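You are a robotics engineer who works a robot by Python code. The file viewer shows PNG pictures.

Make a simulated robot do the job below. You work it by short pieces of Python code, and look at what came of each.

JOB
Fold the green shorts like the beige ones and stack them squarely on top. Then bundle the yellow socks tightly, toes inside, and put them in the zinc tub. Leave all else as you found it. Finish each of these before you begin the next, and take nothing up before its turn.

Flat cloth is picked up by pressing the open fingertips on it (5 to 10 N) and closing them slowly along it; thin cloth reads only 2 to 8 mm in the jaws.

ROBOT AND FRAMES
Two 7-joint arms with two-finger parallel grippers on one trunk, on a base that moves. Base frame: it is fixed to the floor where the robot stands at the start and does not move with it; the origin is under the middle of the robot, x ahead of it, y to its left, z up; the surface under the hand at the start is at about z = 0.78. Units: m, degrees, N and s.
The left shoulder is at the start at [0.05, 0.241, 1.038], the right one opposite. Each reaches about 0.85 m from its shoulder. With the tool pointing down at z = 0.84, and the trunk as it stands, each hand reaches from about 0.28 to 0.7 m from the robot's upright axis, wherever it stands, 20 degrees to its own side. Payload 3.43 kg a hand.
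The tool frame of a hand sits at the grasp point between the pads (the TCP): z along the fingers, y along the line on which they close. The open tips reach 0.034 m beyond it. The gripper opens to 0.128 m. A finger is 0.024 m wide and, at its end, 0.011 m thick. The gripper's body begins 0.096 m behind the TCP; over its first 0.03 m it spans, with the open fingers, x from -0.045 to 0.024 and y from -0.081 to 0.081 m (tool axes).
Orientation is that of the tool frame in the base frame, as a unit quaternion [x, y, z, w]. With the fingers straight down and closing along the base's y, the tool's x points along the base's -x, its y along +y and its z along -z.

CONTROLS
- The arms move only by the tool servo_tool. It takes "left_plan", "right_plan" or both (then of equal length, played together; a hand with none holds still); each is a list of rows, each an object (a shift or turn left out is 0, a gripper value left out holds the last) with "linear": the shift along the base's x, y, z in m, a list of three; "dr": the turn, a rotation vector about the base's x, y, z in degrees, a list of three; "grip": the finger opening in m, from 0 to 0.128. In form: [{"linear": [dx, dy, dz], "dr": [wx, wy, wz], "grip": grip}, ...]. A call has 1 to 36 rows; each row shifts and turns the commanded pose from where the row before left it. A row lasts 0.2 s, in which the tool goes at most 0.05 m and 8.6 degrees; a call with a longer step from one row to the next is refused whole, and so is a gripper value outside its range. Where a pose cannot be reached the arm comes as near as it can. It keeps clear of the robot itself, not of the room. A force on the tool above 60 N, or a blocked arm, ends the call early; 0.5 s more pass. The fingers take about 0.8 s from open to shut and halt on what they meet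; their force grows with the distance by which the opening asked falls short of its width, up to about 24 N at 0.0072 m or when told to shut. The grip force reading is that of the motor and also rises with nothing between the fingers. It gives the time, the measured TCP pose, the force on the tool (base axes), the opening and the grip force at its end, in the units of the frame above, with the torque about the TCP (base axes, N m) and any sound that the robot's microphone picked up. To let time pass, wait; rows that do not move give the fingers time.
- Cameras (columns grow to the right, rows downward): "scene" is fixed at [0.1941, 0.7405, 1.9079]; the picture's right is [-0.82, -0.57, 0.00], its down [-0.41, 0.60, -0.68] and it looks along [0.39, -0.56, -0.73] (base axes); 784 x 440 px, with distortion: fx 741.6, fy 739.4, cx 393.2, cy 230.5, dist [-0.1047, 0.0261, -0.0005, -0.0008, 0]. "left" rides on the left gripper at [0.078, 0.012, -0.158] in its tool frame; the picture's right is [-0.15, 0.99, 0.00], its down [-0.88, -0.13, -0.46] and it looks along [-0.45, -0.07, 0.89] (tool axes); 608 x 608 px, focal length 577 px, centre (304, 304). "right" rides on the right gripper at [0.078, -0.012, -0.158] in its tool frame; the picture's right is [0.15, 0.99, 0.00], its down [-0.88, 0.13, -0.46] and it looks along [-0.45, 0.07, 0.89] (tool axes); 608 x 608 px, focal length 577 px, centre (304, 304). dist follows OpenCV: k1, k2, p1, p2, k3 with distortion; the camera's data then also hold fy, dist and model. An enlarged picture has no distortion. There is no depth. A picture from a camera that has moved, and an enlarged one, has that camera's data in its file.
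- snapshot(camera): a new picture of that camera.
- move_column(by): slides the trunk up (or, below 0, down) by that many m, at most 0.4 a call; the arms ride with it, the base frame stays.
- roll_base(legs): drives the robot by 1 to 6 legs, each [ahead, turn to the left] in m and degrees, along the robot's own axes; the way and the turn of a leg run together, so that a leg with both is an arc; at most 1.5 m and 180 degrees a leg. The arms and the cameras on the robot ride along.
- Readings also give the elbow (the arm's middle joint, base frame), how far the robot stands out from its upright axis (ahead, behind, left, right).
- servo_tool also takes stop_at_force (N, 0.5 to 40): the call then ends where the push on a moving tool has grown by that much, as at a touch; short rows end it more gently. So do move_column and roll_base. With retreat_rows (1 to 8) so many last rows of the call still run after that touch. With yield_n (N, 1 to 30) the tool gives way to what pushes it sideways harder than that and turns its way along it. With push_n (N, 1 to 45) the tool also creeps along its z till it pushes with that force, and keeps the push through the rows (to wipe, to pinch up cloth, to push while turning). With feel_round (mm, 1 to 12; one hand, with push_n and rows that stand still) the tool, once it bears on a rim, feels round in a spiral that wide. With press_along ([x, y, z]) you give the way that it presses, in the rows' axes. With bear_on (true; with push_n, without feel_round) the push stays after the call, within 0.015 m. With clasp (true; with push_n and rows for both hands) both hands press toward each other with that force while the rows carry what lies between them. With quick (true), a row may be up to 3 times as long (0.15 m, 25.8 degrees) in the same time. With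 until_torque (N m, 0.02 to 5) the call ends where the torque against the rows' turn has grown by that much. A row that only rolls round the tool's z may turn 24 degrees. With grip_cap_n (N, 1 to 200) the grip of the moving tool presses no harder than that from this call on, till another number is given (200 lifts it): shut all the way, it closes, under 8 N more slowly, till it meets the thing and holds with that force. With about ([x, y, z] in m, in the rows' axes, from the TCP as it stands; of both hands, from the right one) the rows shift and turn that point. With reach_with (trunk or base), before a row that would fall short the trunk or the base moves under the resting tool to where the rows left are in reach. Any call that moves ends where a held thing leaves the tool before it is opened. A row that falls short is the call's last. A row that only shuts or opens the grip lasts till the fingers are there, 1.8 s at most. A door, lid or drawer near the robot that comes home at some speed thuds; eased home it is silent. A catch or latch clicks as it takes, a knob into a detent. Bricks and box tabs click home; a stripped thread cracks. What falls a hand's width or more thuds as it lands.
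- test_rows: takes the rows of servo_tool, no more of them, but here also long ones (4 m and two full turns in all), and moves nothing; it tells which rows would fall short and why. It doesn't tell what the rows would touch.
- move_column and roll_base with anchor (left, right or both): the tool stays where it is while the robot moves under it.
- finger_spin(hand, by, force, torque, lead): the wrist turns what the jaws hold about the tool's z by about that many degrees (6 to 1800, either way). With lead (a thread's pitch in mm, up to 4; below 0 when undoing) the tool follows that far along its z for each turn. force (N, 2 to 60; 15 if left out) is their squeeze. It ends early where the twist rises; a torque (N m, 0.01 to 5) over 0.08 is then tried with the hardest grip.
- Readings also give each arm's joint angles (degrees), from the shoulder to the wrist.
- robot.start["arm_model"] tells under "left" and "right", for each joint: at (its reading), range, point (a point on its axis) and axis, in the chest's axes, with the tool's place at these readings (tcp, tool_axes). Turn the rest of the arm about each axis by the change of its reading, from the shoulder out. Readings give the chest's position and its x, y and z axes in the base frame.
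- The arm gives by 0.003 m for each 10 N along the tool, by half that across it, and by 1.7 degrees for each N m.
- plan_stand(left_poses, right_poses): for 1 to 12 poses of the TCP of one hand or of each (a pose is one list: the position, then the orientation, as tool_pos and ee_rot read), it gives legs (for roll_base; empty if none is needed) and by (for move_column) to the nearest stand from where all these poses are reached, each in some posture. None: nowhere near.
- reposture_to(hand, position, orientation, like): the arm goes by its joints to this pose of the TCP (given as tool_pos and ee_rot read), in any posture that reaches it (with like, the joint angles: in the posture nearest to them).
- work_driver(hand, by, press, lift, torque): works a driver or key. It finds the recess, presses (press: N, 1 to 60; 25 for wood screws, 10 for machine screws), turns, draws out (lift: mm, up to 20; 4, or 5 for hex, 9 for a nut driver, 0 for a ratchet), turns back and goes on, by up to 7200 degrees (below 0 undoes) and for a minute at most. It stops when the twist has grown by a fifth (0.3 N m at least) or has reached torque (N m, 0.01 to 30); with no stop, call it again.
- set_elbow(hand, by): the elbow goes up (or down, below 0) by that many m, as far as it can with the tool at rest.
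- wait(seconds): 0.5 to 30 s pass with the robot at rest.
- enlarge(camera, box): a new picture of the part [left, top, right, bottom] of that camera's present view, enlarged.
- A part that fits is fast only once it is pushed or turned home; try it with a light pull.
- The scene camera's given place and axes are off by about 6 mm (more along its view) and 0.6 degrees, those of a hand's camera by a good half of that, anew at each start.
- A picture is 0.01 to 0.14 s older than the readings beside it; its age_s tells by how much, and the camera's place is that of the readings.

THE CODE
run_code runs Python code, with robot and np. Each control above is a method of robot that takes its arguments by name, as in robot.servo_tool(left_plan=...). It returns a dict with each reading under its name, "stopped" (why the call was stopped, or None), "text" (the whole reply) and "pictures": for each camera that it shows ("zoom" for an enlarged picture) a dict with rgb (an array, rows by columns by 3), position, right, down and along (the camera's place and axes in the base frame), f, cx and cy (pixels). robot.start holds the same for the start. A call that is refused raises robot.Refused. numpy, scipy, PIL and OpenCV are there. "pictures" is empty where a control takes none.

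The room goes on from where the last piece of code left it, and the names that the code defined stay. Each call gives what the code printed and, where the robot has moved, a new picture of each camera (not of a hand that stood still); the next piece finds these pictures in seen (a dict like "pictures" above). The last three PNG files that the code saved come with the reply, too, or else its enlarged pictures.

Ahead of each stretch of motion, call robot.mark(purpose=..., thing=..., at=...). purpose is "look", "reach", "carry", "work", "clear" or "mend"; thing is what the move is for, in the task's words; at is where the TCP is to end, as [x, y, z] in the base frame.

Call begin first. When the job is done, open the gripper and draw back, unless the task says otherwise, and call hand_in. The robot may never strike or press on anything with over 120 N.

Request:
begin()

```text
The code runs in /workdir/runs/start0.
t: 0.0
left_tool_pos: [0.3908, 0.203, 0.9323]
left_ee_rot: [0.0, 1.0, -0.002, 0.001]
left_force: [0.0, 0.0, 0.0]
left_wrist_torque: [0.0, 0.0, 0.0]
left_width: 0.1279
left_finger_force: 0.0
left_joint angles: [114.3, 49.7, -94.0, 113.9, -69.8, 96.6, -115.2]
left_elbow: [0.247, 0.465, 1.125]
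right_tool_pos: [0.4217, -0.1292, 1.012]
right_ee_rot: [0.001, 1.0, 0.0, 0.002]
right_force: [0.0, 0.0, 0.0]
right_wrist_torque: [0.0, 0.0, 0.0]
right_width: 0.1279
right_finger_force: 0.2
right_joint angles: [127.6, 31.3, -100.8, 95.3, -57.7, 96.4, -117.1]
right_elbow: [0.27, -0.386, 1.203]
trunk travel left (down, up): [-0.209, 0.192]
robot x, y, heading: [-0.0021, -0.0002, 0.0]
stands out: [0.47, 0.28, 0.52, 0.45]
chest position: [0.0, -0.0, 1.0382]
chest axes: [[1.0, 0.0, 0.0], [0.0, 1.0, 0.0], [0.0, 0.0, 1.0]]
at 0 s; pictures: scene, right, left
```

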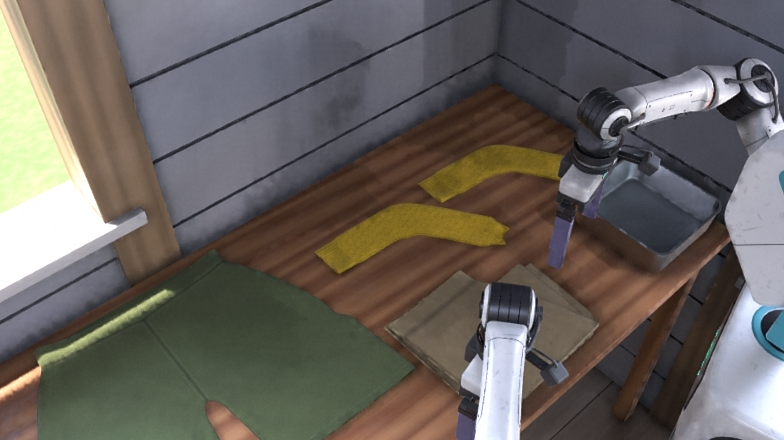

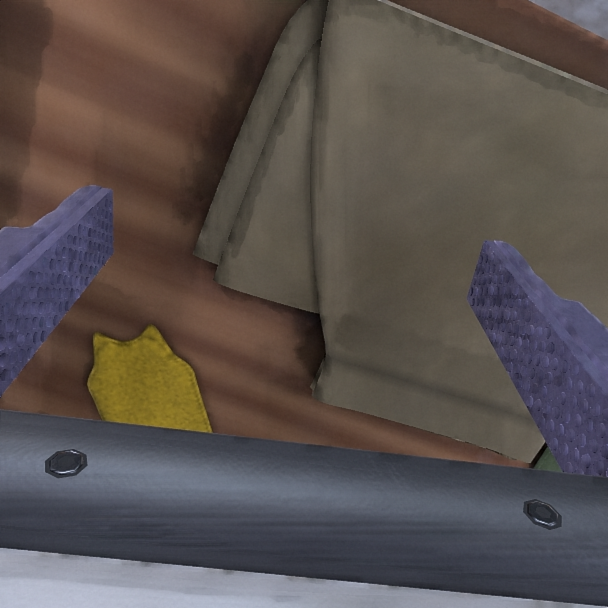

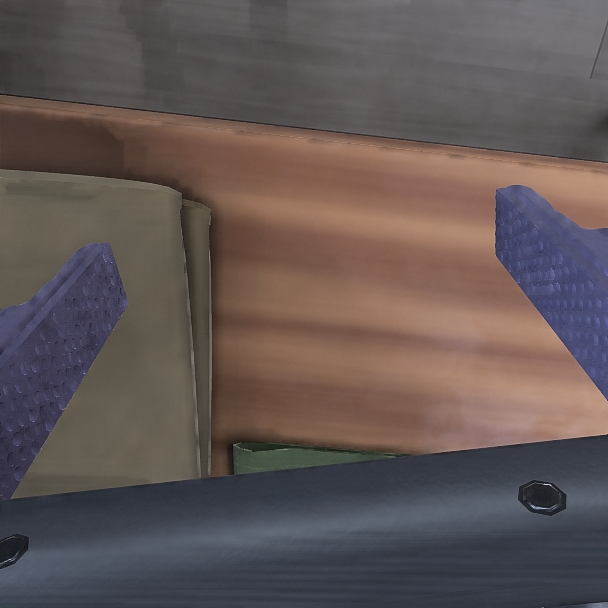

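```python
import numpy as np, cv2
from PIL import Image
print(robot.start.keys())
for k,v in robot.start['pictures'].items():
    print(k, {a:(b if a!='rgb' else b.shape) for a,b in v.items()})
print(robot.start['arm_model'])
r=robot.enlarge(camera='scene', box=[360,230,620,420])
print(r['text'])
print({a:(b if a!='rgb' else b.shape) for a,b in r['pictures']['zoom'].items()})
```

```text
dict_keys(['stopped', 'text', 't', 'left_tool_pos', 'left_ee_rot', 'left_force', 'left_wrist_torque', 'left_width', 'left_finger_force', 'left_joint angles', 'left_elbow', 'right_tool_pos', 'right_ee_rot', 'right_force', 'right_wrist_torque', 'right_width', 'right_finger_force', 'right_joint angles', 'right_elbow', 'trunk travel left (down, up)', 'robot x, y, heading', 'stands out', 'chest position', 'chest axes', 'pictures', 'arm_model'])
scene {'position': array([0.1941, 0.7405, 1.9079]), 'right': array([-0.8246, -0.5657,  0.    ]), 'down': array([-0.414 ,  0.6034, -0.6815]), 'along': array([ 0.3856, -0.562 , -0.7318]), 'f': 741.6, 'cx': 393.2, 'cy': 230.5, 'fy': 739.4, 'dist': array([-0.1047,  0.0261, -0.0005, -0.0008,  0.    ]), 'model': 'radial', 'age_s': 0.055, 'rgb': (440, 784, 3)}
right {'position': array([ 0.3443, -0.14  ,  1.1703]), 'right': array([-1.450e-01,  9.895e-01, -8.000e-04]), 'down': array([0.8785, 0.1291, 0.4599]), 'along': array([ 0.4552,  0.0661, -0.8879]), 'f': 576.7, 'cx': 304.0, 'cy': 304.0, 'age_s': 0.037, 'rgb': (608, 608, 3)}
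left {'position': array([0.3133, 0.2158, 1.0918]), 'right': array([ 0.1469,  0.9891, -0.0036]), 'down': array([ 0.879 , -0.1289,  0.4591]), 'along': array([ 0.4536, -0.0706, -0.8884]), 'f': 576.7, 'cx': 304.0, 'cy': 304.0, 'age_s': 0.031, 'rgb': (608, 608, 3)}
{'left': {'at': [114.25, 49.72, -94.01, 113.94, -69.8, 96.64, -115.16], 'range': [[-66.0, 170.0], [-23.0, 147.0], [-147.0, 147.0], [2.0, 144.0], [-164.0, 164.0], [-115.0, 115.0], [-172.0, 172.0]], 'point': [[0.05, 0.1767, 0.0], [0.05, 0.2411, 0.0], [0.1048, 0.3121, 0.0247], [0.2472, 0.4648, 0.0873], [0.3043, 0.3872, 0.1056], [0.3902, 0.2038, 0.13], [0.3903, 0.2036, 0.075]], 'axis': [[0.0, -1.0, 0.0], [-0.4107, 0.0, 0.9118], [-0.5894, -0.7629, -0.2655], [0.361, 0.0453, -0.9315], [-0.4213, 0.899, -0.1196], [0.9054, 0.4245, 0.0008], [-0.0024, 0.0033, 1.0]], 'slides': [False, False, False, False, False, False, False], 'tcp': [0.3908, 0.203, -0.106], 'tool_axes': [[-1.0, 0.0008, -0.0024], [0.0008, 1.0, -0.0033], [0.0024, -0.0033, -1.0]]}, 'right': {'at': [127.57, 31.34, -100.76, 95.32, -57.68, 96.44, -117.1], 'range': [[-66.0, 170.0], [-23.0, 147.0], [-147.0, 147.0], [2.0, 144.0], [-164.0, 164.0], [-115.0, 115.0], [-172.0, 172.0]], 'point': [[0.05, -0.1768, 0.0], [0.05, -0.2412, 0.0], [0.113, -0.2895, 0.0484], [0.2702, -0.3856, 0.1647], [0.3282, -0.3096, 0.1864], [0.4208, -0.1293, 0.2098], [0.421, -0.1293, 0.1548]], 'axis': [[0.0, -1.0, 0.0], [0.6098, 0.0, -0.7926], [0.6769, -0.5202, 0.5208], [-0.5221, 0.1594, 0.8379], [0.4538, 0.8837, 0.1146], [-0.8894, 0.4572, -0.0031], [0.0039, 0.0007, -1.0]], 'slides': [False, False, False, False, False, False, False], 'tcp': [0.4217, -0.1291, -0.0262], 'tool_axes': [[-1.0, 0.0017, -0.0039], [0.0017, 1.0, 0.0007], [0.0039, 0.0007, -1.0]]}}
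2.29 times; it has an f, cx and cy of its own
{'position': array([0.1941, 0.7405, 1.9079]), 'right': array([-0.8246, -0.5657,  0.    ]), 'down': array([-0.414 ,  0.6034, -0.6815]), 'along': array([ 0.3856, -0.562 , -0.7318]), 'f': 1694.9, 'cx': 166.1, 'cy': 1.1, 'age_s': 0.055, 'rgb': (443, 784, 3)}
at 0 s; pictures: 002_zoom.png
```

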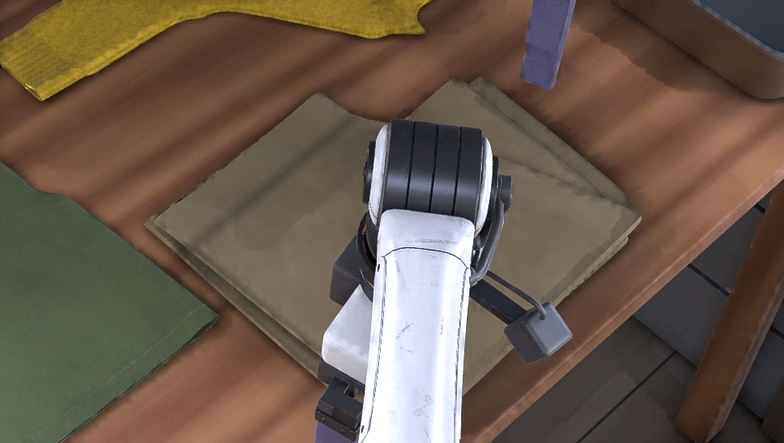

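```python
def project(cam, P):
    P=np.asarray(P,float); d=P-cam['position']
    x=d@cam['right']; y=d@cam['down']; z=d@cam['along']
    x=x/z; y=y/z
    if 'dist' in cam and cam['dist'] is not None:
        k1,k2,p1,p2,k3=cam['dist']; r2=x*x+y*y
        rad=1+k1*r2+k2*r2**2+k3*r2**3
        x,y=x*rad+2*p1*x*y+p2*(r2+2*x*x), y*rad+p1*(r2+2*y*y)+2*p2*x*y
    u=cam['f']*x+cam['cx']; v=cam.get('fy',cam['f'])*y+cam['cy']
    return np.stack([u,v],-1), z
def ray(cam,u,v):
    K=np.array([[cam['f'],0,cam['cx']],[0,cam.get('fy',cam['f']),cam['cy']],[0,0,1]])
    dist=np.array(cam.get('dist',np.zeros(5)),float)
    x,y=cv2.undistortPoints(np.array([[[u,v]]],float),K,dist)[0,0]
    d=cam['along']+x*cam['right']+y*cam['down']
    return d/np.linalg.norm(d)
def bp(cam,u,v,z=0.78):
    d=ray(cam,u,v); t=(z-cam['position'][2])/d[2]
    return cam['position']+t*d
def tri(obs):
    A=np.zeros((3,3)); b=np.zeros(3)
    for cam,u,v in obs:
        d=ray(cam,u,v); M=np.eye(3)-np.outer(d,d); A+=M; b+=M@cam['position']
    p=np.linalg.solve(A,b)
    return p,[np.round(project(c,p)[0]-[u,v],1) for c,u,v in obs]
def ortho(cam, xr=(0.2,1.1), yr=(-0.7,0.8), z=0.78, res=0.0012, grid=0.1, name=None, gain=1.0):
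    xs=np.arange(xr[1],xr[0],-res); ys=np.arange(yr[1],yr[0],-res)
    X,Y=np.meshgrid(xs,ys,indexing='ij')
    P=np.stack([X,Y,np.full_like(X,z)],-1)
    uv,zz=project(cam,P)
    uv[zz<=0]=-1
    d=P-cam['position']; 
    r2=((d@cam['right'])**2+(d@cam['down'])**2)/zz**2
    uv[r2>1.0]=-1
    img=cv2.remap(cam['rgb'],uv[...,0].astype(np.float32),uv[...,1].astype(np.float32),cv2.INTER_CUBIC)
    img=np.clip(img.astype(float)*gain,0,255).astype(np.uint8)
    if grid:
        ov=img.copy()
        for x in np.arange(np.ceil(xr[0]/grid)*grid,xr[1],grid):
            r=int(round((xr[1]-x)/res)); cv2.line(ov,(0,r),(img.shape[1],r),(255,255,255),1)
        for y in np.arange(np.ceil(yr[0]/grid)*grid,yr[1],grid):
            c=int(round((yr[1]-y)/res)); cv2.line(ov,(c,0),(c,img.shape[0]),(255,255,255),1)
        img=cv2.addWeighted(ov,0.25,img,0.75,0)
        for x in np.arange(np.ceil(xr[0]/grid)*grid,xr[1],grid):
            r=int(round((xr[1]-x)/res)); cv2.putText(img,'%.2f'%x,(2,r-2),0,0.4,(0,255,255),1)
        for y in np.arange(np.ceil(yr[0]/grid)*grid,yr[1],grid):
            c=int(round((yr[1]-y)/res)); cv2.putText(img,'%.2f'%y,(c+2,12),0,0.4,(0,255,255),1)
    if name: Image.fromarray(img).save(name)
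    return img
S0=robot.start['pictures']
ortho(S0['scene'],name='o1.png',gain=1.3)
ortho(S0['right'],xr=(0.25,0.7),yr=(-0.3,0.25),res=0.0006,grid=0.05,name='o2.png',gain=1.3)
ortho(S0['left'],xr=(0.25,0.7),yr=(-0.05,0.45),res=0.0006,grid=0.05,name='o3.png',gain=1.3)
```

```text
at 0 s; pictures: o1.png, o2.png, o3.png
```

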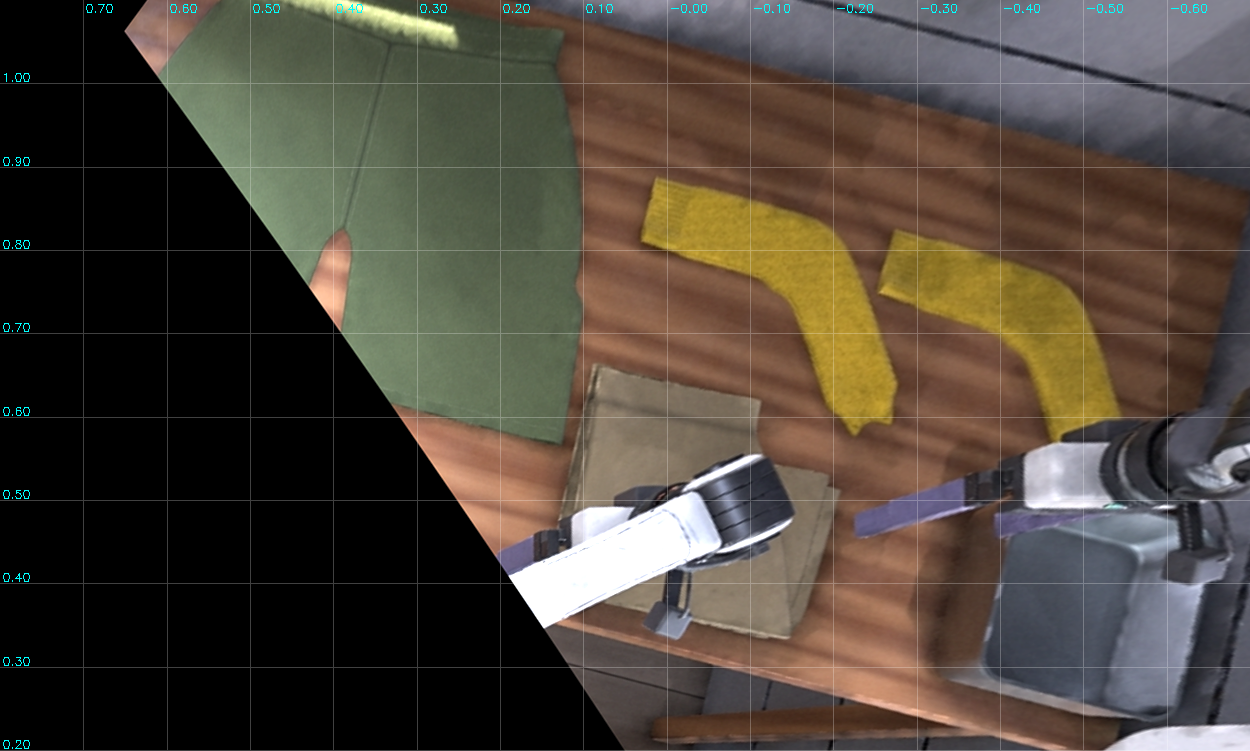

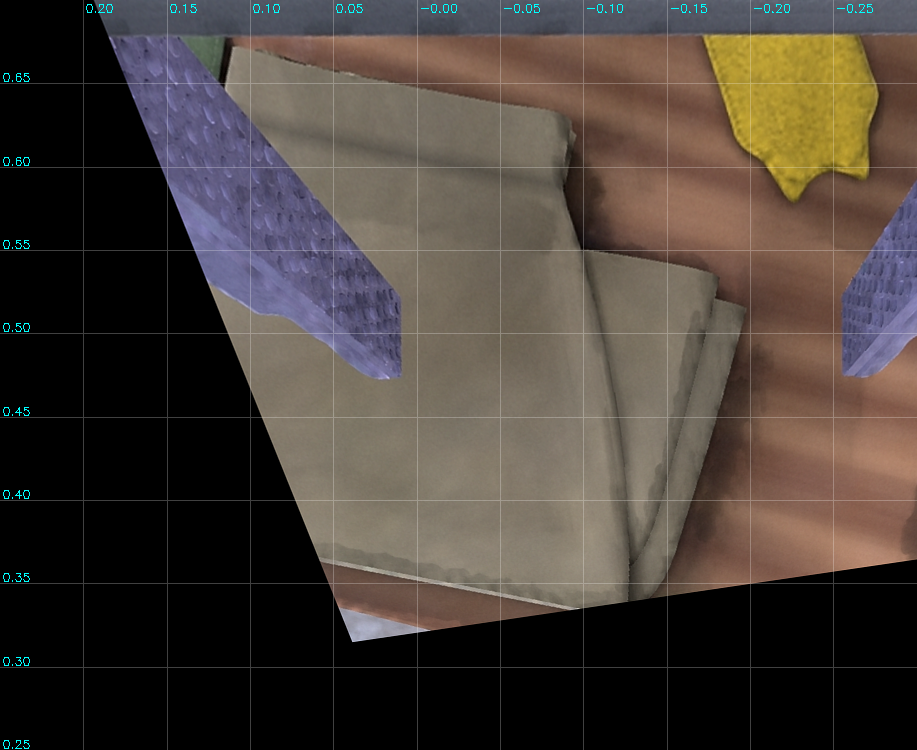

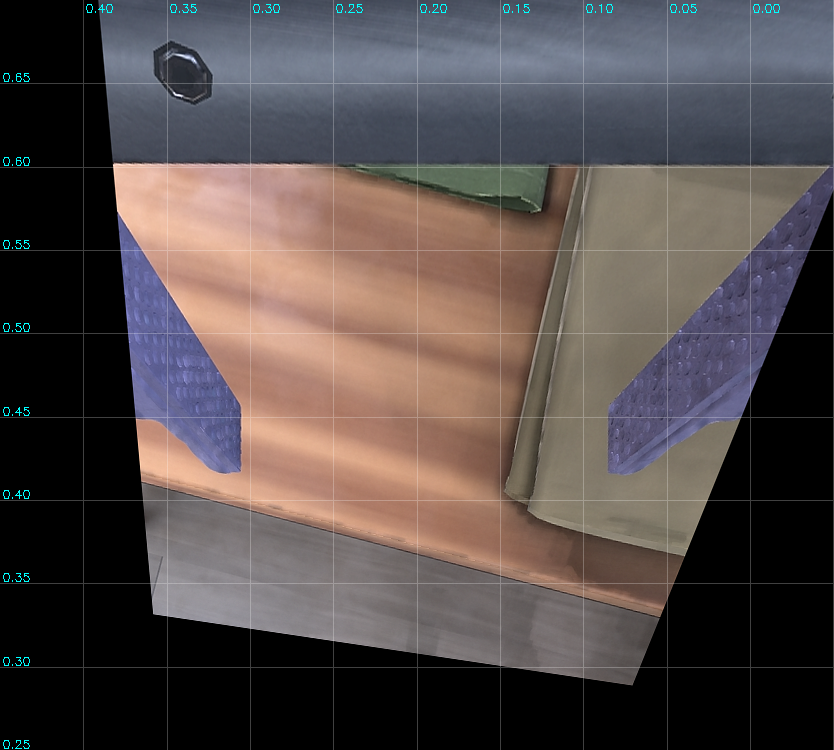

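```python
def zoom(cam,box,name=None,gain=1.0,gamma=1.0):
    r=robot.enlarge(camera=cam,box=box); z=r['pictures']['zoom']
    if name:
        im=np.clip(((z['rgb']/255.*gain)**gamma)*255,0,255).astype(np.uint8)
        Image.fromarray(im).save(name)
    return z
z1=zoom('left',[60,150,400,490],'z1.png',1.5)
z2=zoom('right',[160,0,420,260],'z2.png',1.7)
z3=zoom('right',[180,200,420,440],'z3.png',1.7)
```

```text
at 0 s; pictures: z1.png, z2.png, z3.png
```

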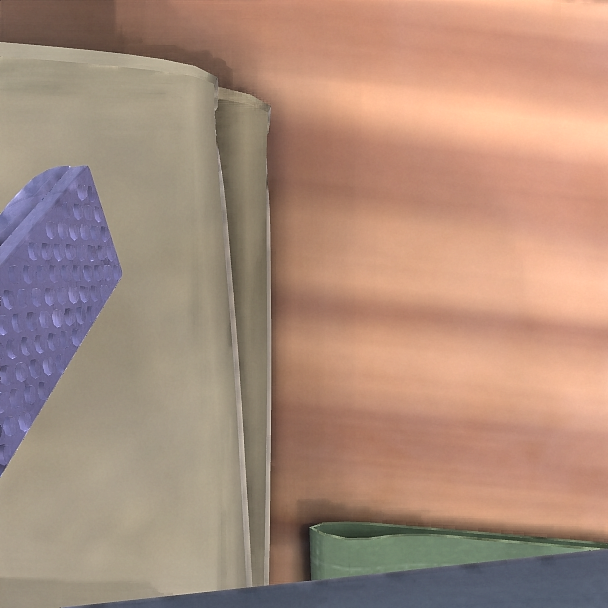

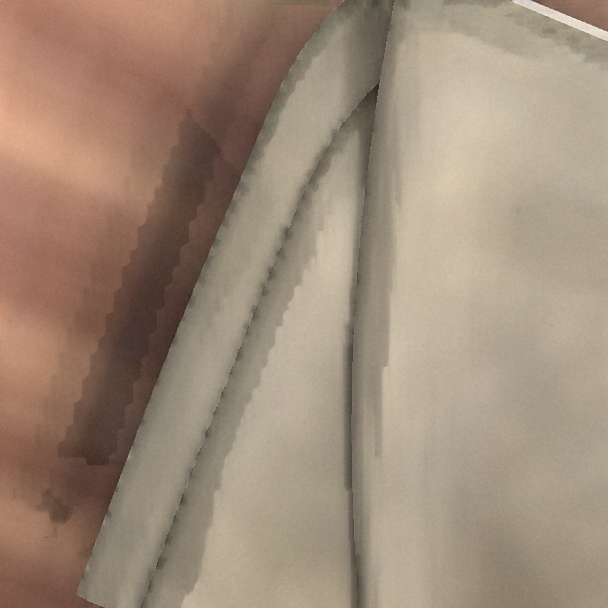

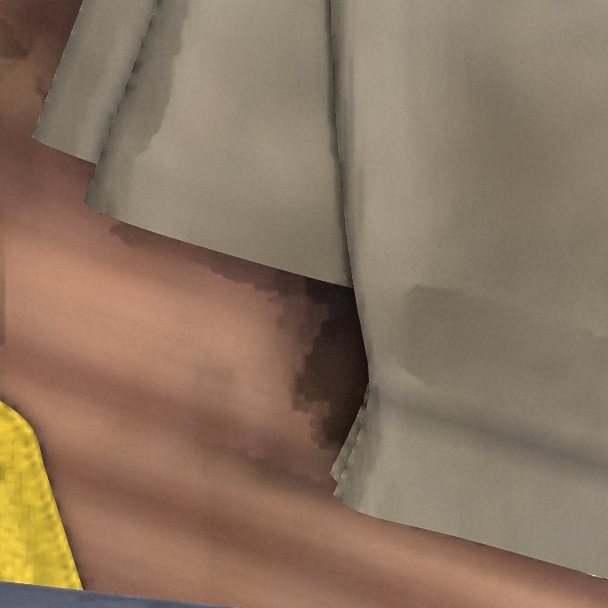

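```python
z4=zoom('scene',[370,300,500,400],'z4.png',1.7)
z5=zoom('scene',[480,250,620,370],'z5.png',1.7)
z6=zoom('left',[190,400,330,500],'z6.png',1.7)
```

```text
at 0 s; pictures: z4.png, z5.png, z6.png
```

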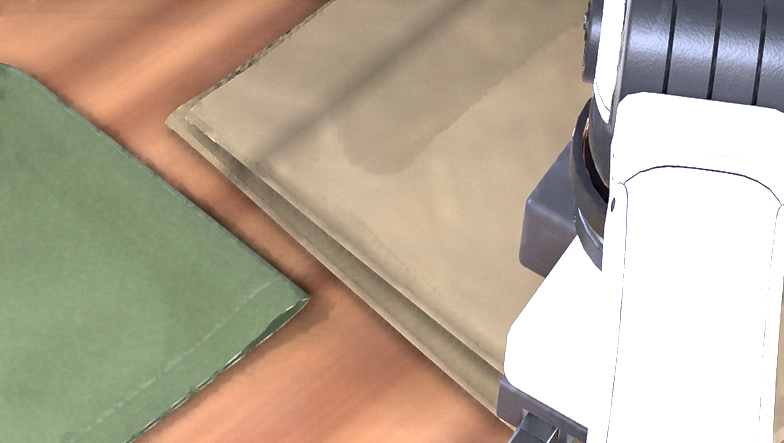

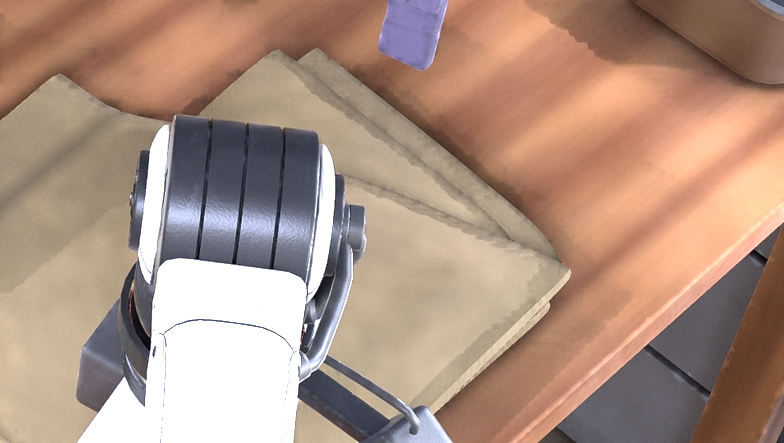

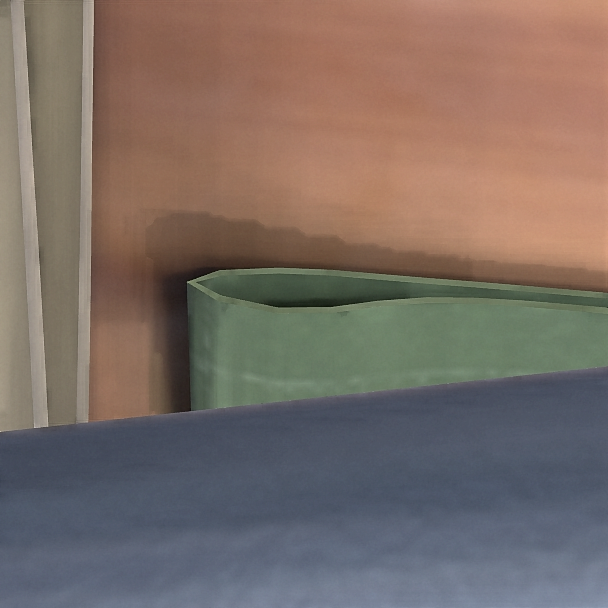

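```python
def crop(img,box,scale,name,gain=1.0,clahe=False):
    im=img[box[1]:box[3],box[0]:box[2]]
    im=cv2.resize(im,None,fx=scale,fy=scale,interpolation=cv2.INTER_CUBIC)
    im=np.clip(im*float(gain),0,255).astype(np.uint8)
    if clahe:
        lab=cv2.cvtColor(im,cv2.COLOR_RGB2LAB); lab[...,0]=cv2.createCLAHE(3.0,(3,3)).apply(lab[...,0]); im=cv2.cvtColor(lab,cv2.COLOR_LAB2RGB)
    Image.fromarray(im).save(name)
crop(z5['rgb'],(380,170,640,440),3,'a1.png',1.5,True)
crop(z4['rgb'],(140,40,400,300),3,'a2.png',1.5,True)
z7=zoom('scene',[560,130,784,440],'a3.png',1.3)
```

```text
at 0 s; pictures: a1.png, a2.png, a3.png
```

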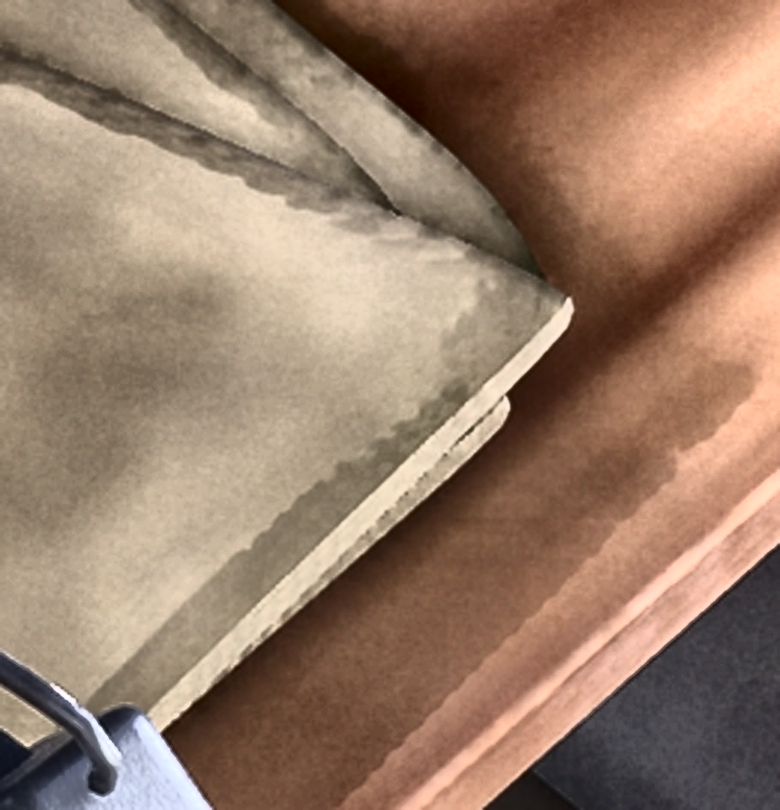

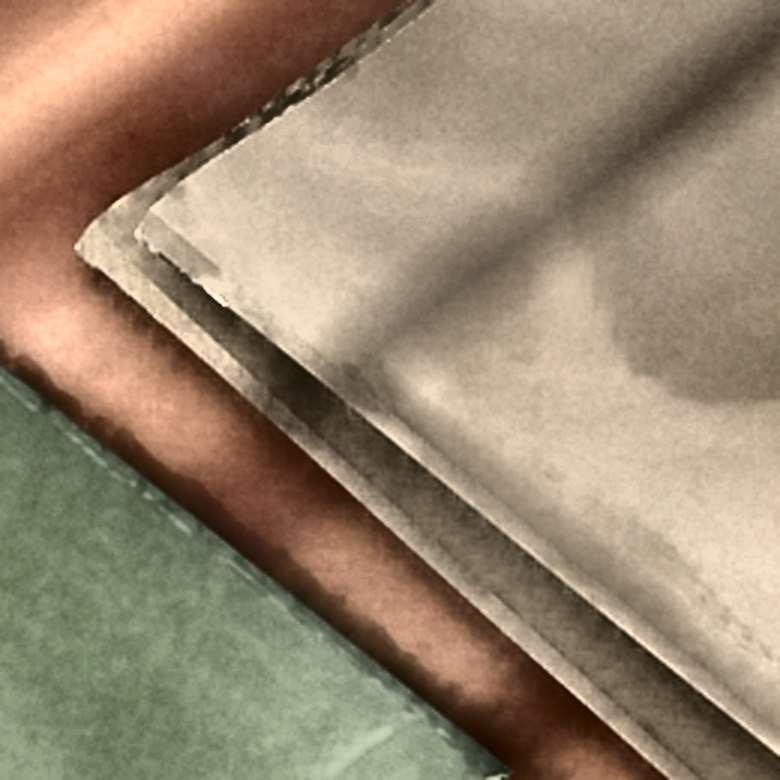

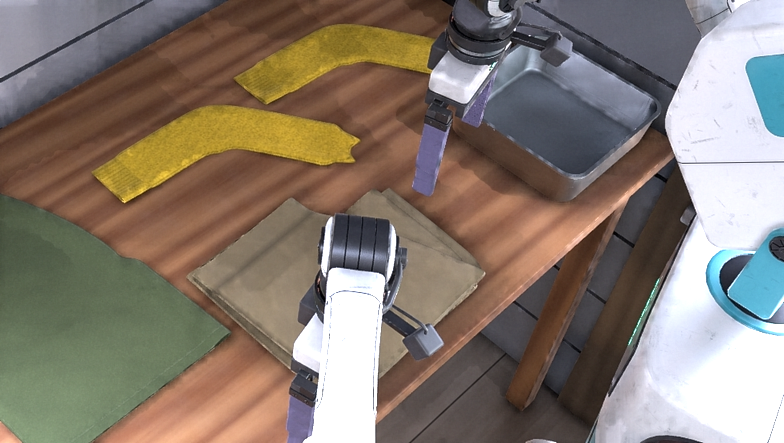

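```python
from scipy.spatial.transform import Rotation as Rot
from scipy.optimize import least_squares
sc=S0['scene']
# table front edge from the left camera
a=bp(S0['left'],0,94); b=bp(S0['left'],607,161); c=bp(S0['right'],530,0); 
print(a,b,c, np.degrees(np.arctan2(b[0]-a[0],b[1]-a[1])), np.degrees(np.arctan2(b[0]-c[0],b[1]-c[1])))
TH=np.radians(-14.5)
U=np.array([np.cos(TH),np.sin(TH),0]); V=np.array([-np.sin(TH),np.cos(TH),0]); Z=np.array([0,0,1.])
def T(p): p=np.asarray(p); return np.array([p@U,p@V,p[2]])
def W(u,v,z): return u*U+v*V+z*Z
np.set_printoptions(precision=3,suppress=True,linewidth=160)
for n,p in dict(edgeA=a,edgeB=b,edgeC=c).items(): print(n,T(p))
for n,(px,py,z) in dict(back_corner=(499,85,.78),back1=(222,236,.78),back2=(0,362,.78),front1=(700,262,.78),front2=(530,414,.78),
   waistR=(217,251,.785),waistL=(35,348,.785),crotch=(208,401,.785),hemR=(414,368,.785),seam_top=(146,321,.785),legfoot=(620,418,0),base20=(651,437,.2),base30=(651,437,.3),
   chest1=(690,400,1.0),chest2=(690,400,.9),chest3=(690,400,.8)).items():
    p=bp(sc,px,py,z); print(n,p,T(p))
def orthoT(cam, ur=(0.2,1.1), vr=(-0.6,1.0), z=0.78, res=0.0013, grid=0.1, name=None, gain=1.3, marks=()):
    c=dict(cam)
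    for k in ('position','right','down','along'): c[k]=T(cam[k])
    img=ortho(c,ur,vr,z,res,grid,None,gain)
    for m in marks: cv2.circle(img,(int((vr[1]-m[1])/res),int((ur[1]-m[0])/res)),4,(255,0,0),1)
    if name: Image.fromarray(img).save(name)
    return img
orthoT(sc,name='o1.png')
```

```text
[0.32989606 0.05451021 0.78      ] [0.41043682 0.36517079 0.78      ] [ 0.32196087 -0.0068155   0.78      ] 14.534305428445071 13.379056250927988
edgeA [0.306 0.135 0.78 ]
edgeB [0.306 0.456 0.78 ]
edgeC [0.313 0.074 0.78 ]
back_corner [ 0.854 -0.701  0.78 ] [ 1.002 -0.465  0.78 ]
back1 [1.072 0.088 0.78 ] [1.016 0.354 0.78 ]
back2 [1.195 0.554 0.78 ] [1.018 0.836 0.78 ]
front1 [ 0.223 -0.406  0.78 ] [ 0.318 -0.338  0.78 ]
front2 [0.354 0.096 0.78 ] [0.319 0.181 0.78 ]
waistR [1.048 0.127 0.785] [0.983 0.386 0.785]
waistL [1.162 0.497 0.785] [1.001 0.772 0.785]
crotch [0.821 0.39  0.785] [0.697 0.583 0.785]
hemR [0.567 0.132 0.785] [0.516 0.27  0.785]
seam_top [1.037 0.333 0.785] [0.92  0.582 0.785]
legfoot [ 0.24  -0.484  0.   ] [ 0.354 -0.408  0.   ]
base20 [ 0.147 -0.349  0.2  ] [ 0.229 -0.301  0.2  ]
base30 [ 0.15  -0.285  0.3  ] [ 0.216 -0.238  0.3  ]
chest1 [0.144 0.077 1.   ] [0.12 0.11 1.  ]
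chest2 [0.138 0.003 0.9  ] [0.133 0.038 0.9  ]
chest3 [ 0.133 -0.07   0.8  ] [ 0.146 -0.034  0.8  ]
at 0 s; pictures: o1.png
```

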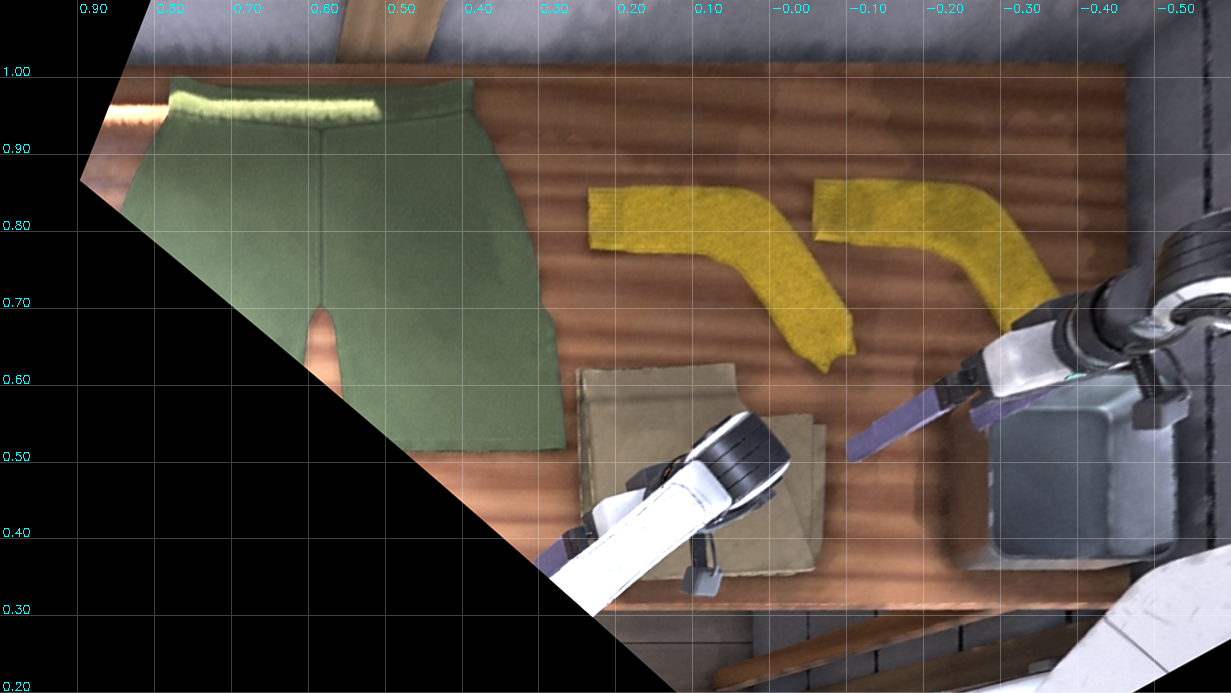

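```python
AM=robot.start['arm_model']
def fk(side,q,full=False):
    m=AM[side]; R=np.eye(3); t=np.zeros(3); pts=[]; axs=[]
    for i in range(7):
        p=np.array(m['point'][i]); a=np.array(m['axis'][i]); a=a/np.linalg.norm(a)
        pts.append(R@p+t); axs.append(R@a)
        Ri=Rot.from_rotvec(a*np.radians(q[i]-m['at'][i])).as_matrix()
        t=t+R@(p-Ri@p); R=R@Ri
    P=R@np.array(m['tcp'])+t; Rt=R@np.array(m['tool_axes']).T
    return (P,Rt,np.array(pts),np.array(axs)) if full else (P,Rt)
def ik(side,P,Rt,q0=None,margin=3,it=80):
    m=AM[side]; rg=np.array(m['range']); q=np.array(m['at'] if q0 is None else q0,float)
    for k in range(it):
        p,R,pts,axs=fk(side,q,True)
        e=np.r_[P-p,0.3*Rot.from_matrix(Rt@R.T).as_rotvec()]
        if np.linalg.norm(e)<2e-4: break
        J=np.vstack([np.cross(axs,p-pts).T,0.3*axs.T])
        free=np.ones(7,bool)
        for _ in range(3):
            Jf=J*free
            dq=Jf.T@np.linalg.solve(Jf@Jf.T+1e-3*np.eye(6),e)
            qn=q+np.degrees(dq)*min(1,0.3/max(1e-9,np.abs(dq).max()))
            bad=((qn<rg[:,0]+margin)|(qn>rg[:,1]-margin))&free
            if not bad.any(): break
            free&=~bad
        q=np.clip(qn,rg[:,0]+margin,rg[:,1]-margin)
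    return q,np.linalg.norm(e)
R0=np.array([[-1,0,0],[0,1,0],[0,0,-1.]]).T
def Rz(a): return Rot.from_euler('z',a,degrees=True).as_matrix()
def Ry(a): return Rot.from_euler('y',a,degrees=True).as_matrix()
def Rx(a): return Rot.from_euler('x',a,degrees=True).as_matrix()
def ori(yaw=0,tilt=0,roll=0):
    # yaw about z; tilt>0: fingers point ahead (about the closing axis); roll>0: fingers point to the hand's left
    return Rz(yaw)@Ry(-tilt)@Rx(roll)@R0
for s in ('left','right'):
    p,R,pts,axs=fk(s,AM[s]['at'],True); print(np.linalg.norm(pts[3]-pts[1]),np.linalg.norm(pts[5]-pts[3]),np.linalg.norm(p-pts[5]))
import time
t0=time.time()
for tilt in (0,20,35):
    print('left hand, tilt',tilt)
    for x in np.arange(0.85,0.15,-0.05):
        row=''
        for y in np.arange(0.6,-0.45,-0.1):
            q,e=ik('left',np.array([x,y,0.815-1.038]),ori(0,tilt),it=30); row+='#' if e<1e-3 else '.'
        print('%.2f'%x,row)
print(time.time()-t0)
```

```text
0.31072627825789045 0.30065476879637215 0.23600211863455803
0.31058894056292474 0.300672679171221 0.23600180084058678
left hand, tilt 0
0.85 ...........
0.80 ...........
0.75 ...........
0.70 ...........
0.65 ....#......
0.60 ...####....
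0.55 ..#####....
0.50 ..######...
0.45 ..######...
0.40 .#######...
0.35 .#######...
0.30 .#######...
0.25 ..#..###...
0.20 ......##...
left hand, tilt 20
0.85 ...........
0.80 ...........
0.75 ...........
0.70 ...###.....
0.65 ..#####....
0.60 ..######...
0.55 ..######...
0.50 .#######...
0.45 .#######...
0.40 .#######...
0.35 .##..###...
0.30 ......##...
0.25 #.....##...
0.20 ......#....
left hand, tilt 35
0.85 ...........
0.80 ...........
0.75 ...###.....
0.70 ..#####....
0.65 ..######...
0.60 .#######...
0.55 .#######...
0.50 .#######...
0.45 .#######...
0.40 ###..###...
0.35 .#....##...
0.30 #.....##...
0.25 #.....#....
0.20 #.....#....
2.1740851402282715
at 0 s; pictures: none, as the robot has not moved
```

```python
def rel(stand,P,R):
    u0,v0,h=stand; M=Rz(-h)
    return M@(np.array(P)-[u0,v0,1.038]), M@R
def chain(side,stands,poses,q0=None,verbose=True):
    q=AM[side]['at'] if q0 is None else q0; prev=None; out=[]
    for st,(P,R) in zip(stands,poses):
        p,r=rel(st,P,R)
        p0,r0=fk(side,q); rv=Rot.from_matrix(r@r0.T).as_rotvec()
        for s in np.linspace(0,1,7)[1:]:
            q,e=ik(side,p0+(p-p0)*s,Rot.from_rotvec(rv*s).as_matrix()@r0,q,it=25)
        _,_,pts,_=fk(side,q,True)
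        if verbose: print(side,'p',p,'err %.3f'%e,'q',np.round(q),'elbow',pts[3],'wrist',pts[5])
    return q
u0,vr=0.07,0.44
vc=0.605
for h1,h2,h3 in ((25,40,-5),(35,35,-5),(30,30,0)):
    print('---',h1,h2,h3)
    s1,s2,s3=(u0,vr,h1),(u0,vr,h2),(u0,vr,h3)
    chain('left',[s1,s1,s2,s2,s3,s3],[([.55,.76,.817],ori()),([.35,.782,.817],ori()),([.355,vc+.29,.817],ori()),([.355,vc+.05,1.08],ori()),([.355,vc+.05,1.08],ori()),([.355,vc-.28,.83],ori(0,0,30))])
    chain('right',[s1,s1,s2,s2,s3,s3],[([.55,.406,.817],ori()),([.35,.428,.817],ori()),([.72,vc+.185,.817],ori(15,30)),([.72,vc+.03,1.0],ori(0,30)),([.72,vc+.03,1.0],ori(0,30)),([.72,vc-.18,.83],ori(-10,20,30))])
```

```text
--- 25 40 -5
left p [ 0.57   0.087 -0.221] err 0.000 q [  96.   14.  -99.   62.  -81.   87. -157.] elbow [0.354 0.296 0.03 ] wrist [0.57  0.087 0.015]
left p [ 0.398  0.192 -0.221] err 0.000 q [ 102.   49. -101.  117.  -84.   85. -137.] elbow [0.266 0.461 0.04 ] wrist [0.398 0.192 0.015]
left p [ 0.511  0.165 -0.221] err 0.000 q [  98.   33.  -99.   88.  -83.   86. -166.] elbow [0.318 0.395 0.036] wrist [0.511 0.165 0.015]
left p [ 0.357 -0.018  0.042] err 0.000 q [ 125.    7.  -81.   81.  -56.  106. -138.] elbow [0.301 0.261 0.182] wrist [ 0.356 -0.018  0.278]
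left p [0.265 0.239 0.042] err 0.000 q [ 145.   57.  -94.  117.  -41.  112. -106.] elbow [0.157 0.49  0.153] wrist [0.265 0.239 0.278]
left p [ 0.294 -0.09  -0.208] err 0.046 q [103. -15. -99.  87. -69. 102. -75.] elbow [0.338 0.142 0.063] wrist [ 0.31  -0.152  0.008]
right p [ 0.421 -0.234 -0.221] err 0.000 q [ 115.   51. -118.  113.  -79.   77.  -98.] elbow [ 0.245 -0.469  0.08 ] wrist [ 0.421 -0.234  0.015]
right p [ 0.249 -0.129 -0.221] err 0.014 q [ 117.   35. -112.  140.  -78.   71.  -57.] elbow [ 0.289 -0.403  0.114] wrist [ 0.264 -0.12   0.016]
right p [ 0.723 -0.15  -0.221] err 0.000 q [  98.    5. -117.   42.  -93.   65. -113.] elbow [ 0.359 -0.248  0.033] wrist [ 0.616 -0.1   -0.017]
right p [ 0.623 -0.268 -0.038] err 0.000 q [ 124.   28. -116.   73.  -89.   85. -100.] elbow [ 0.289 -0.369  0.151] wrist [ 0.533 -0.193  0.166]
right p [ 0.631  0.251 -0.038] err 0.093 q [ 105.  -19.  -82.   43. -109.   77. -121.] elbow [ 0.326 -0.12   0.076] wrist [0.471 0.134 0.143]
right p [ 0.649  0.042 -0.208] err 0.000 q [  81.   11.  -77.   61.  -99.   60. -133.] elbow [ 0.355 -0.28  -0.042] wrist [ 0.569 -0.07  -0.016]
--- 35 35 -5
left p [ 0.577 -0.013 -0.221] err 0.000 q [  95.   -6.  -98.   41.  -81.   88. -168.] elbow [0.356 0.191 0.022] wrist [ 0.577 -0.013  0.015]
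left p [ 0.426  0.12  -0.221] err 0.000 q [ 100.   34.  -99.  107.  -83.   84. -143.] elbow [0.315 0.398 0.044] wrist [0.426 0.12  0.015]
left p [ 0.494  0.209 -0.221] err 0.000 q [  99.   41. -100.   94.  -83.   86. -163.] elbow [0.293 0.431 0.036] wrist [0.494 0.209 0.015]
left p [0.357 0.013 0.042] err 0.000 q [ 126.   13.  -82.   86.  -55.  106. -134.] elbow [0.296 0.291 0.183] wrist [0.357 0.013 0.278]
left p [0.265 0.239 0.042] err 0.000 q [ 145.   57.  -94.  117.  -41.  112. -106.] elbow [0.157 0.49  0.152] wrist [0.265 0.239 0.278]
left p [ 0.294 -0.09  -0.208] err 0.046 q [103. -15. -99.  87. -69. 102. -75.] elbow [0.338 0.142 0.063] wrist [ 0.31  -0.152  0.008]
right p [ 0.374 -0.303 -0.221] err 0.000 q [ 119.   68. -121.  122.  -83.   82.  -94.] elbow [ 0.171 -0.522  0.057] wrist [ 0.374 -0.303  0.015]
right p [ 0.222 -0.17  -0.221] err 0.049 q [ 117.   42. -113.  140.  -74.   74.  -55.] elbow [ 0.27  -0.435  0.104] wrist [ 0.279 -0.147  0.016]
right p [ 0.733 -0.086 -0.221] err 0.000 q [  93.   -8. -113.   24.  -92.   65. -123.] elbow [ 0.354 -0.18   0.009] wrist [ 0.622 -0.046 -0.017]
right p [ 0.644 -0.213 -0.038] err 0.000 q [ 121.   20. -113.   66.  -89.   85. -103.] elbow [ 0.31  -0.329  0.145] wrist [ 0.548 -0.145  0.166]
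right p [ 0.631  0.251 -0.038] err 0.093 q [ 105.  -19.  -82.   43. -108.   77. -121.] elbow [ 0.325 -0.119  0.077] wrist [0.472 0.135 0.143]
right p [ 0.649  0.042 -0.208] err 0.000 q [  81.   11.  -77.   61.  -99.   60. -133.] elbow [ 0.355 -0.28  -0.041] wrist [ 0.569 -0.07  -0.016]
--- 30 30 0
left p [ 0.576  0.037 -0.221] err 0.000 q [  95.    5.  -98.   53.  -81.   87. -162.] elbow [0.36  0.246 0.027] wrist [0.575 0.037 0.015]
left p [ 0.413  0.156 -0.221] err 0.000 q [ 101.   41. -100.  112.  -84.   84. -140.] elbow [0.293 0.43  0.043] wrist [0.413 0.156 0.015]
left p [ 0.474  0.252 -0.221] err 0.000 q [ 100.   50. -101.  100.  -84.   86. -161.] elbow [0.263 0.465 0.035] wrist [0.474 0.252 0.015]
left p [0.354 0.044 0.042] err 0.000 q [ 127.   19.  -83.   91.  -53.  106. -130.] elbow [0.288 0.321 0.182] wrist [0.354 0.044 0.278]
left p [0.285 0.215 0.042] err 0.000 q [ 139.   52.  -89.  114.  -44.  111. -108.] elbow [0.187 0.472 0.156] wrist [0.285 0.215 0.278]
left p [ 0.285 -0.115 -0.208] err 0.050 q [100. -19. -96.  84. -73. 105. -78.] elbow [0.333 0.122 0.049] wrist [ 0.293 -0.173  0.009]
right p [ 0.399 -0.269 -0.221] err 0.000 q [ 117.   59. -119.  118.  -80.   79.  -96.] elbow [ 0.211 -0.497  0.071] wrist [ 0.399 -0.269  0.015]
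right p [ 0.236 -0.15  -0.221] err 0.030 q [ 117.   38. -112.  140.  -76.   73.  -55.] elbow [ 0.28  -0.419  0.109] wrist [ 0.271 -0.134  0.016]
right p [ 0.738 -0.022 -0.221] err 0.012 q [  90.  -20. -112.    8.  -90.   64. -133.] elbow [ 0.335 -0.118 -0.009] wrist [ 0.611  0.002 -0.018]
right p [ 0.66  -0.156 -0.038] err 0.045 q [ 111.  -13. -142.    6.  -53.   89. -134.] elbow [ 0.335 -0.158  0.09 ] wrist [ 0.611 -0.082  0.184]
right p [ 0.65   0.195 -0.038] err 0.066 q [ 108.  -20.  -90.   38. -100.   76. -122.] elbow [ 0.32  -0.116  0.09 ] wrist [0.488 0.127 0.146]
right p [ 0.65  -0.015 -0.208] err 0.000 q [  86.   20.  -86.   69.  -94.   55. -127.] elbow [ 0.347 -0.33  -0.019] wrist [ 0.561 -0.119 -0.016]
at 0 s; pictures: none, as the robot has not moved
```

```python
L1,L2,L3=0.3107,0.3007,0.236
def _sub1(a,p,q):
    p=p-np.sum(p*a,-1,keepdims=True)*a; q=q-np.sum(q*a,-1,keepdims=True)*a
    return np.arctan2(np.sum(np.cross(p,q)*a,-1),np.sum(p*q,-1))
Z0={}
for s in ('left','right'):
    p,R,pts,axs=fk(s,np.zeros(7),True); Z0[s]=(p,R,pts,axs); print(s,p,'\n',R,'\n',axs)
```

```text
left [ 0.05   0.241 -0.846] 
 [[-1.  0. -0.]
 [ 0.  1.  0.]
 [ 0.  0. -1.]] 
 [[ 0. -1.  0.]
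 [ 1.  0. -0.]
 [ 0. -0.  1.]
 [-0. -1. -0.]
 [-0. -0.  1.]
 [-0. -1. -0.]
 [ 0. -0.  1.]]
right [ 0.05  -0.241 -0.846] 
 [[-1. -0.  0.]
 [-0.  1.  0.]
 [-0.  0. -1.]] 
 [[ 0. -1.  0.]
 [-1.  0. -0.]
 [ 0. -0. -1.]
 [-0. -1.  0.]
 [ 0.  0. -1.]
 [ 0. -1. -0.]
 [ 0.  0. -1.]]
at 0 s; pictures: none, as the robot has not moved
```

```python
RG=np.array(AM['left']['range'])
PSI=np.radians(np.arange(-180,180,5.))
def aik(side,P,R,psi=PSI):
    # P in chest axes. returns q (n,7), margin, elbow, wrist
    s=1 if side=='left' else -1
    Sh=np.array([0.05,s*0.2411,0]); Wr=P-L3*R[:,2]; d=Wr-Sh; D=np.linalg.norm(d)
    if D>L1+L2-0.0005: return None
    n=d/D; c4=(D*D-L1*L1-L2*L2)/(2*L1*L2); q4=np.arccos(np.clip(c4,-1,1))
    a=(L1*L1-L2*L2+D*D)/(2*D); rr=np.sqrt(max(L1*L1-a*a,0))
    e1=np.cross(Z,n)*s; e1/=np.linalg.norm(e1); e2=np.cross(n,e1)*s
    E=Sh+a*n+rr*(np.cos(psi)[:,None]*e1+np.sin(psi)[:,None]*e2)
    zu=-(E-Sh)/L1; f=(Wr-E)/L2
    xu=f-np.sum(f*zu,1,keepdims=True)*zu; xu/=np.linalg.norm(xu,axis=1,keepdims=True)
    Rs=np.stack([xu,np.cross(zu,xu),zu],-1)
    e=Rot.from_matrix(Rs).as_euler('YXZ',degrees=True)
    Rw=np.swapaxes(Rs@Ry(-np.degrees(q4)),1,2)@(R@R0.T)
    w=Rot.from_matrix(Rw).as_euler('ZYZ',degrees=True)
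    wrap=lambda x:(x+180)%360-180
    out=[];Es=[]
    for b1 in (0,1):
        ee=e if b1==0 else np.c_[e[:,0]+180,180-e[:,1],e[:,2]+180]
        for b2 in (0,1):
            ww=w if b2==0 else np.c_[w[:,0]+180,-w[:,1],w[:,2]+180]
            out.append(wrap(np.c_[-ee[:,0],s*ee[:,1],s*ee[:,2],np.full(len(psi),np.degrees(q4)),s*ww[:,0],-ww[:,1],s*ww[:,2]])); Es.append(E)
    q=np.vstack(out); mg=np.minimum(q-RG[:,0],RG[:,1]-q); 
    return q,mg.min(1),np.vstack(Es),Wr
def best(side,P,R,branch=True):
    r=aik(side,P,R)
    if r is None: return -99,None,None,None
    q,m,E,Wr=r; m=m.copy()
    if branch: m[q[:,5]<0]=-99
    m[E[:,2]<-0.16]=-99
    i=np.argmax(m); return m[i],q[i],E[i],Wr
import warnings; warnings.filterwarnings('ignore')
print(best('left',np.array(AM['left']['tcp']),R0), best('right',np.array(AM['right']['tcp']),R0))
def mg(side,st,P,R): return best(side,*rel(st,P,R))[0]
vc=0.605
for u0 in (0.07,0.10):
  for vr in (0.42,0.46,0.50):
    print('u0',u0,'vr',vr)
    for h in (45,35,25):
        st=(u0,vr,h)
        print('  start h',h,'near %.0f'%mg('left',st,[.355,vc+.29,.817],ori()),'far',[int(mg('right',st,[.72,vc+.185,.817],ori(15,t))) for t in (15,25,35)],
          ' near along',[int(mg('left',st,[.355,vc+b,.83+np.sqrt(.28**2-b*b)*.85],ori())) for b in (0.1,0,-.1,-.2,-.28)])
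    for h in (5,-5,-15):
        st=(u0,vr,h)
        print('  end h',h,'near',[int(mg('left',st,[.355,vc-.28,.83],ori(0,0,r))) for r in (0,15,30)],'far along',[int(mg('right',st,[.72,vc+b,.83+np.sqrt(.18**2-b*b)*.85],ori(0,30,20))) for b in (0.07,0,-.07,-.13,-.18)])
```

```text
(np.float64(28.07891424067975), array([ 129.994,   42.955, -114.447,  106.305,  -61.636,   86.921, -123.697]), array([0.224, 0.453, 0.146]), array([0.391, 0.203, 0.13 ])) (np.float64(25.978910571145434), array([ 139.061,   23.683, -118.489,   87.618,  -46.117,   89.021, -128.037]), array([ 0.236, -0.366,  0.215]), array([ 0.422, -0.129,  0.21 ]))
u0 0.07 vr 0.42
  start h 45 near 2 far [-99, 26, 33]  near along [14, 18, 7, -6, -25]
  start h 35 near 2 far [-99, -99, 7]  near along [17, 22, 16, 0, -17]
  start h 25 near 6 far [-99, -99, -99]  near along [21, 21, 24, 8, -8]
  end h 5 near [10, -1, -12] far along [-99, 6, 23, 35, 44]
  end h -5 near [19, 8, -1] far along [-99, -99, 3, 17, 27]
  end h -15 near [29, 18, 7] far along [-99, -99, -99, -3, 9]
u0 0.07 vr 0.46
  start h 45 near 3 far [27, 39, 42]  near along [16, 14, 2, -12, -33]
  start h 35 near 9 far [-99, 15, 23]  near along [20, 22, 10, -5, -25]
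  start h 25 near 13 far [-99, -99, -99]  near along [22, 23, 19, 1, -16]
  end h 5 near [2, -8, -21] far along [-5, 16, 30, 41, 44]
  end h -5 near [12, 1, -9] far along [-99, -99, 12, 24, 33]
  end h -15 near [22, 12, 1] far along [-99, -99, -99, 5, 15]
u0 0.07 vr 0.5
  start h 45 near 10 far [38, 40, 42]  near along [20, 9, -3, -19, -41]
  start h 35 near 16 far [14, 29, 33]  near along [23, 18, 4, -12, -33]
  start h 25 near 21 far [-99, -99, 13]  near along [23, 22, 12, -5, -24]
  end h 5 near [-4, -17, -33] far along [9, 24, 37, 41, 40]
  end h -5 near [5, -6, -19] far along [-99, 5, 20, 31, 30]
  end h -15 near [15, 5, -6] far along [-99, -99, 0, 12, 19]
u0 0.1 vr 0.42
  start h 45 near 1 far [15, 31, 34]  near along [15, 21, 11, -2, -23]
  start h 35 near 3 far [-99, -99, 13]  near along [18, 23, 19, 3, -16]
  start h 25 near 6 far [-99, -99, -99]  near along [19, 21, 24, 10, -8]
  end h 5 near [8, -2, -12] far along [-99, 11, 26, 38, 47]
  end h -5 near [17, 7, -3] far along [-99, -11, 9, 22, 31]
  end h -15 near [26, 16, 6] far along [-99, -99, -11, 5, 15]
u0 0.1 vr 0.46
  start h 45 near 5 far [35, 39, 40]  near along [19, 19, 6, -8, -30]
  start h 35 near 10 far [-99, 20, 25]  near along [22, 22, 13, -2, -23]
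  start h 25 near 14 far [-99, -99, 3]  near along [21, 21, 21, 3, -15]
  end h 5 near [1, -9, -21] far along [4, 20, 33, 44, 50]
  end h -5 near [10, 0, -10] far along [-99, 2, 17, 29, 37]
  end h -15 near [20, 10, 0] far along [-99, -99, 0, 12, 21]
u0 0.1 vr 0.5
  start h 45 near 12 far [38, 40, 39]  near along [22, 14, 0, -14, -37]
  start h 35 near 18 far [25, 31, 34]  near along [23, 22, 7, -9, -31]
  start h 25 near 22 far [-99, 10, 16]  near along [21, 23, 14, -3, -23]
  end h 5 near [-5, -17, -32] far along [14, 28, 40, 47, 46]
  end h -5 near [3, -7, -19] far along [-5, 11, 24, 35, 38]
  end h -15 near [13, 3, -7] far along [-99, -9, 7, 19, 27]
at 0 s; pictures: none, as the robot has not moved
```

```python
last=robot.start
RT=Rz(np.degrees(TH))   # table -> base
def poseB(side,r=None):
    r=r or last
    return np.array(r[side+'_tool_pos']), Rot.from_quat(r[side+'_ee_rot']).as_matrix()
def poseT(side,r=None):
    p,R=poseB(side,r); return RT.T@p, RT.T@R
def rowsB(p0,R0_,seq):
    rows=[]
    for it in seq:
        p,R=it[0],it[1]
        row={'linear':[float(x) for x in (np.array(p)-p0)],'dr':[float(x) for x in np.degrees(Rot.from_matrix(R@R0_.T).as_rotvec())]}
        if len(it)>2 and it[2] is not None: row['grip']=float(it[2])
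        rows.append(row); p0,R0_=np.array(p),R
    return rows
def test_at(stand,left=None,right=None):
    # poses in table frame as seen from an assumed stand; tested relative to the robot as it is now
    x,y,h=last['robot x, y, heading']; kw={}
    for side,seq in (('left',left),('right',right)):
        if seq is None: continue
        s2=[]
        for P,R in seq:
            p,r=rel(stand,P,R); s2.append((Rz(h)@p+[x,y,1.038],Rz(h)@r))
        kw[side+'_plan']=rowsB(*poseB(side),s2)
    r=robot.test_rows(**kw); print(r['text']); return r
vc=0.605; u0,vr=0.08,0.46
def near(b): return ([.36,vc+b,.82+0.2*np.sqrt(max(0,1-(b/.29)**2))],ori())
def far(b):
    s=(0.185-b)/0.37
    return ([.72,vc+b,.82+0.13*np.sqrt(max(0,1-(b/.185)**2))],ori(10*(1-s),25+5*np.sin(np.pi*s),25*min(1,s*1.5)))
bs=[.29,.25,.15,.05,-.05,-.1]
r=test_at((u0,vr,40),[near(b) for b in bs],[far(b*.185/.29) for b in bs])
bs=[-.1,-.15,-.2,-.25,-.29]
r=test_at((u0,vr,-5),[near(b) for b in bs],[far(b*.185/.29) for b in bs])
r=test_at((u0,vr,15),[([.55,.76,.817],ori()),([.36,.782,.817],ori())],[([.55,.406,.817],ori()),([.36,.428,.817],ori())])
print(r.keys())
```

```text
every row is in reach
every row is in reach
every row is in reach
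dict_keys(['stopped', 'text', 'every row is in reach', 'pictures'])
at 0 s; pictures: scene
```

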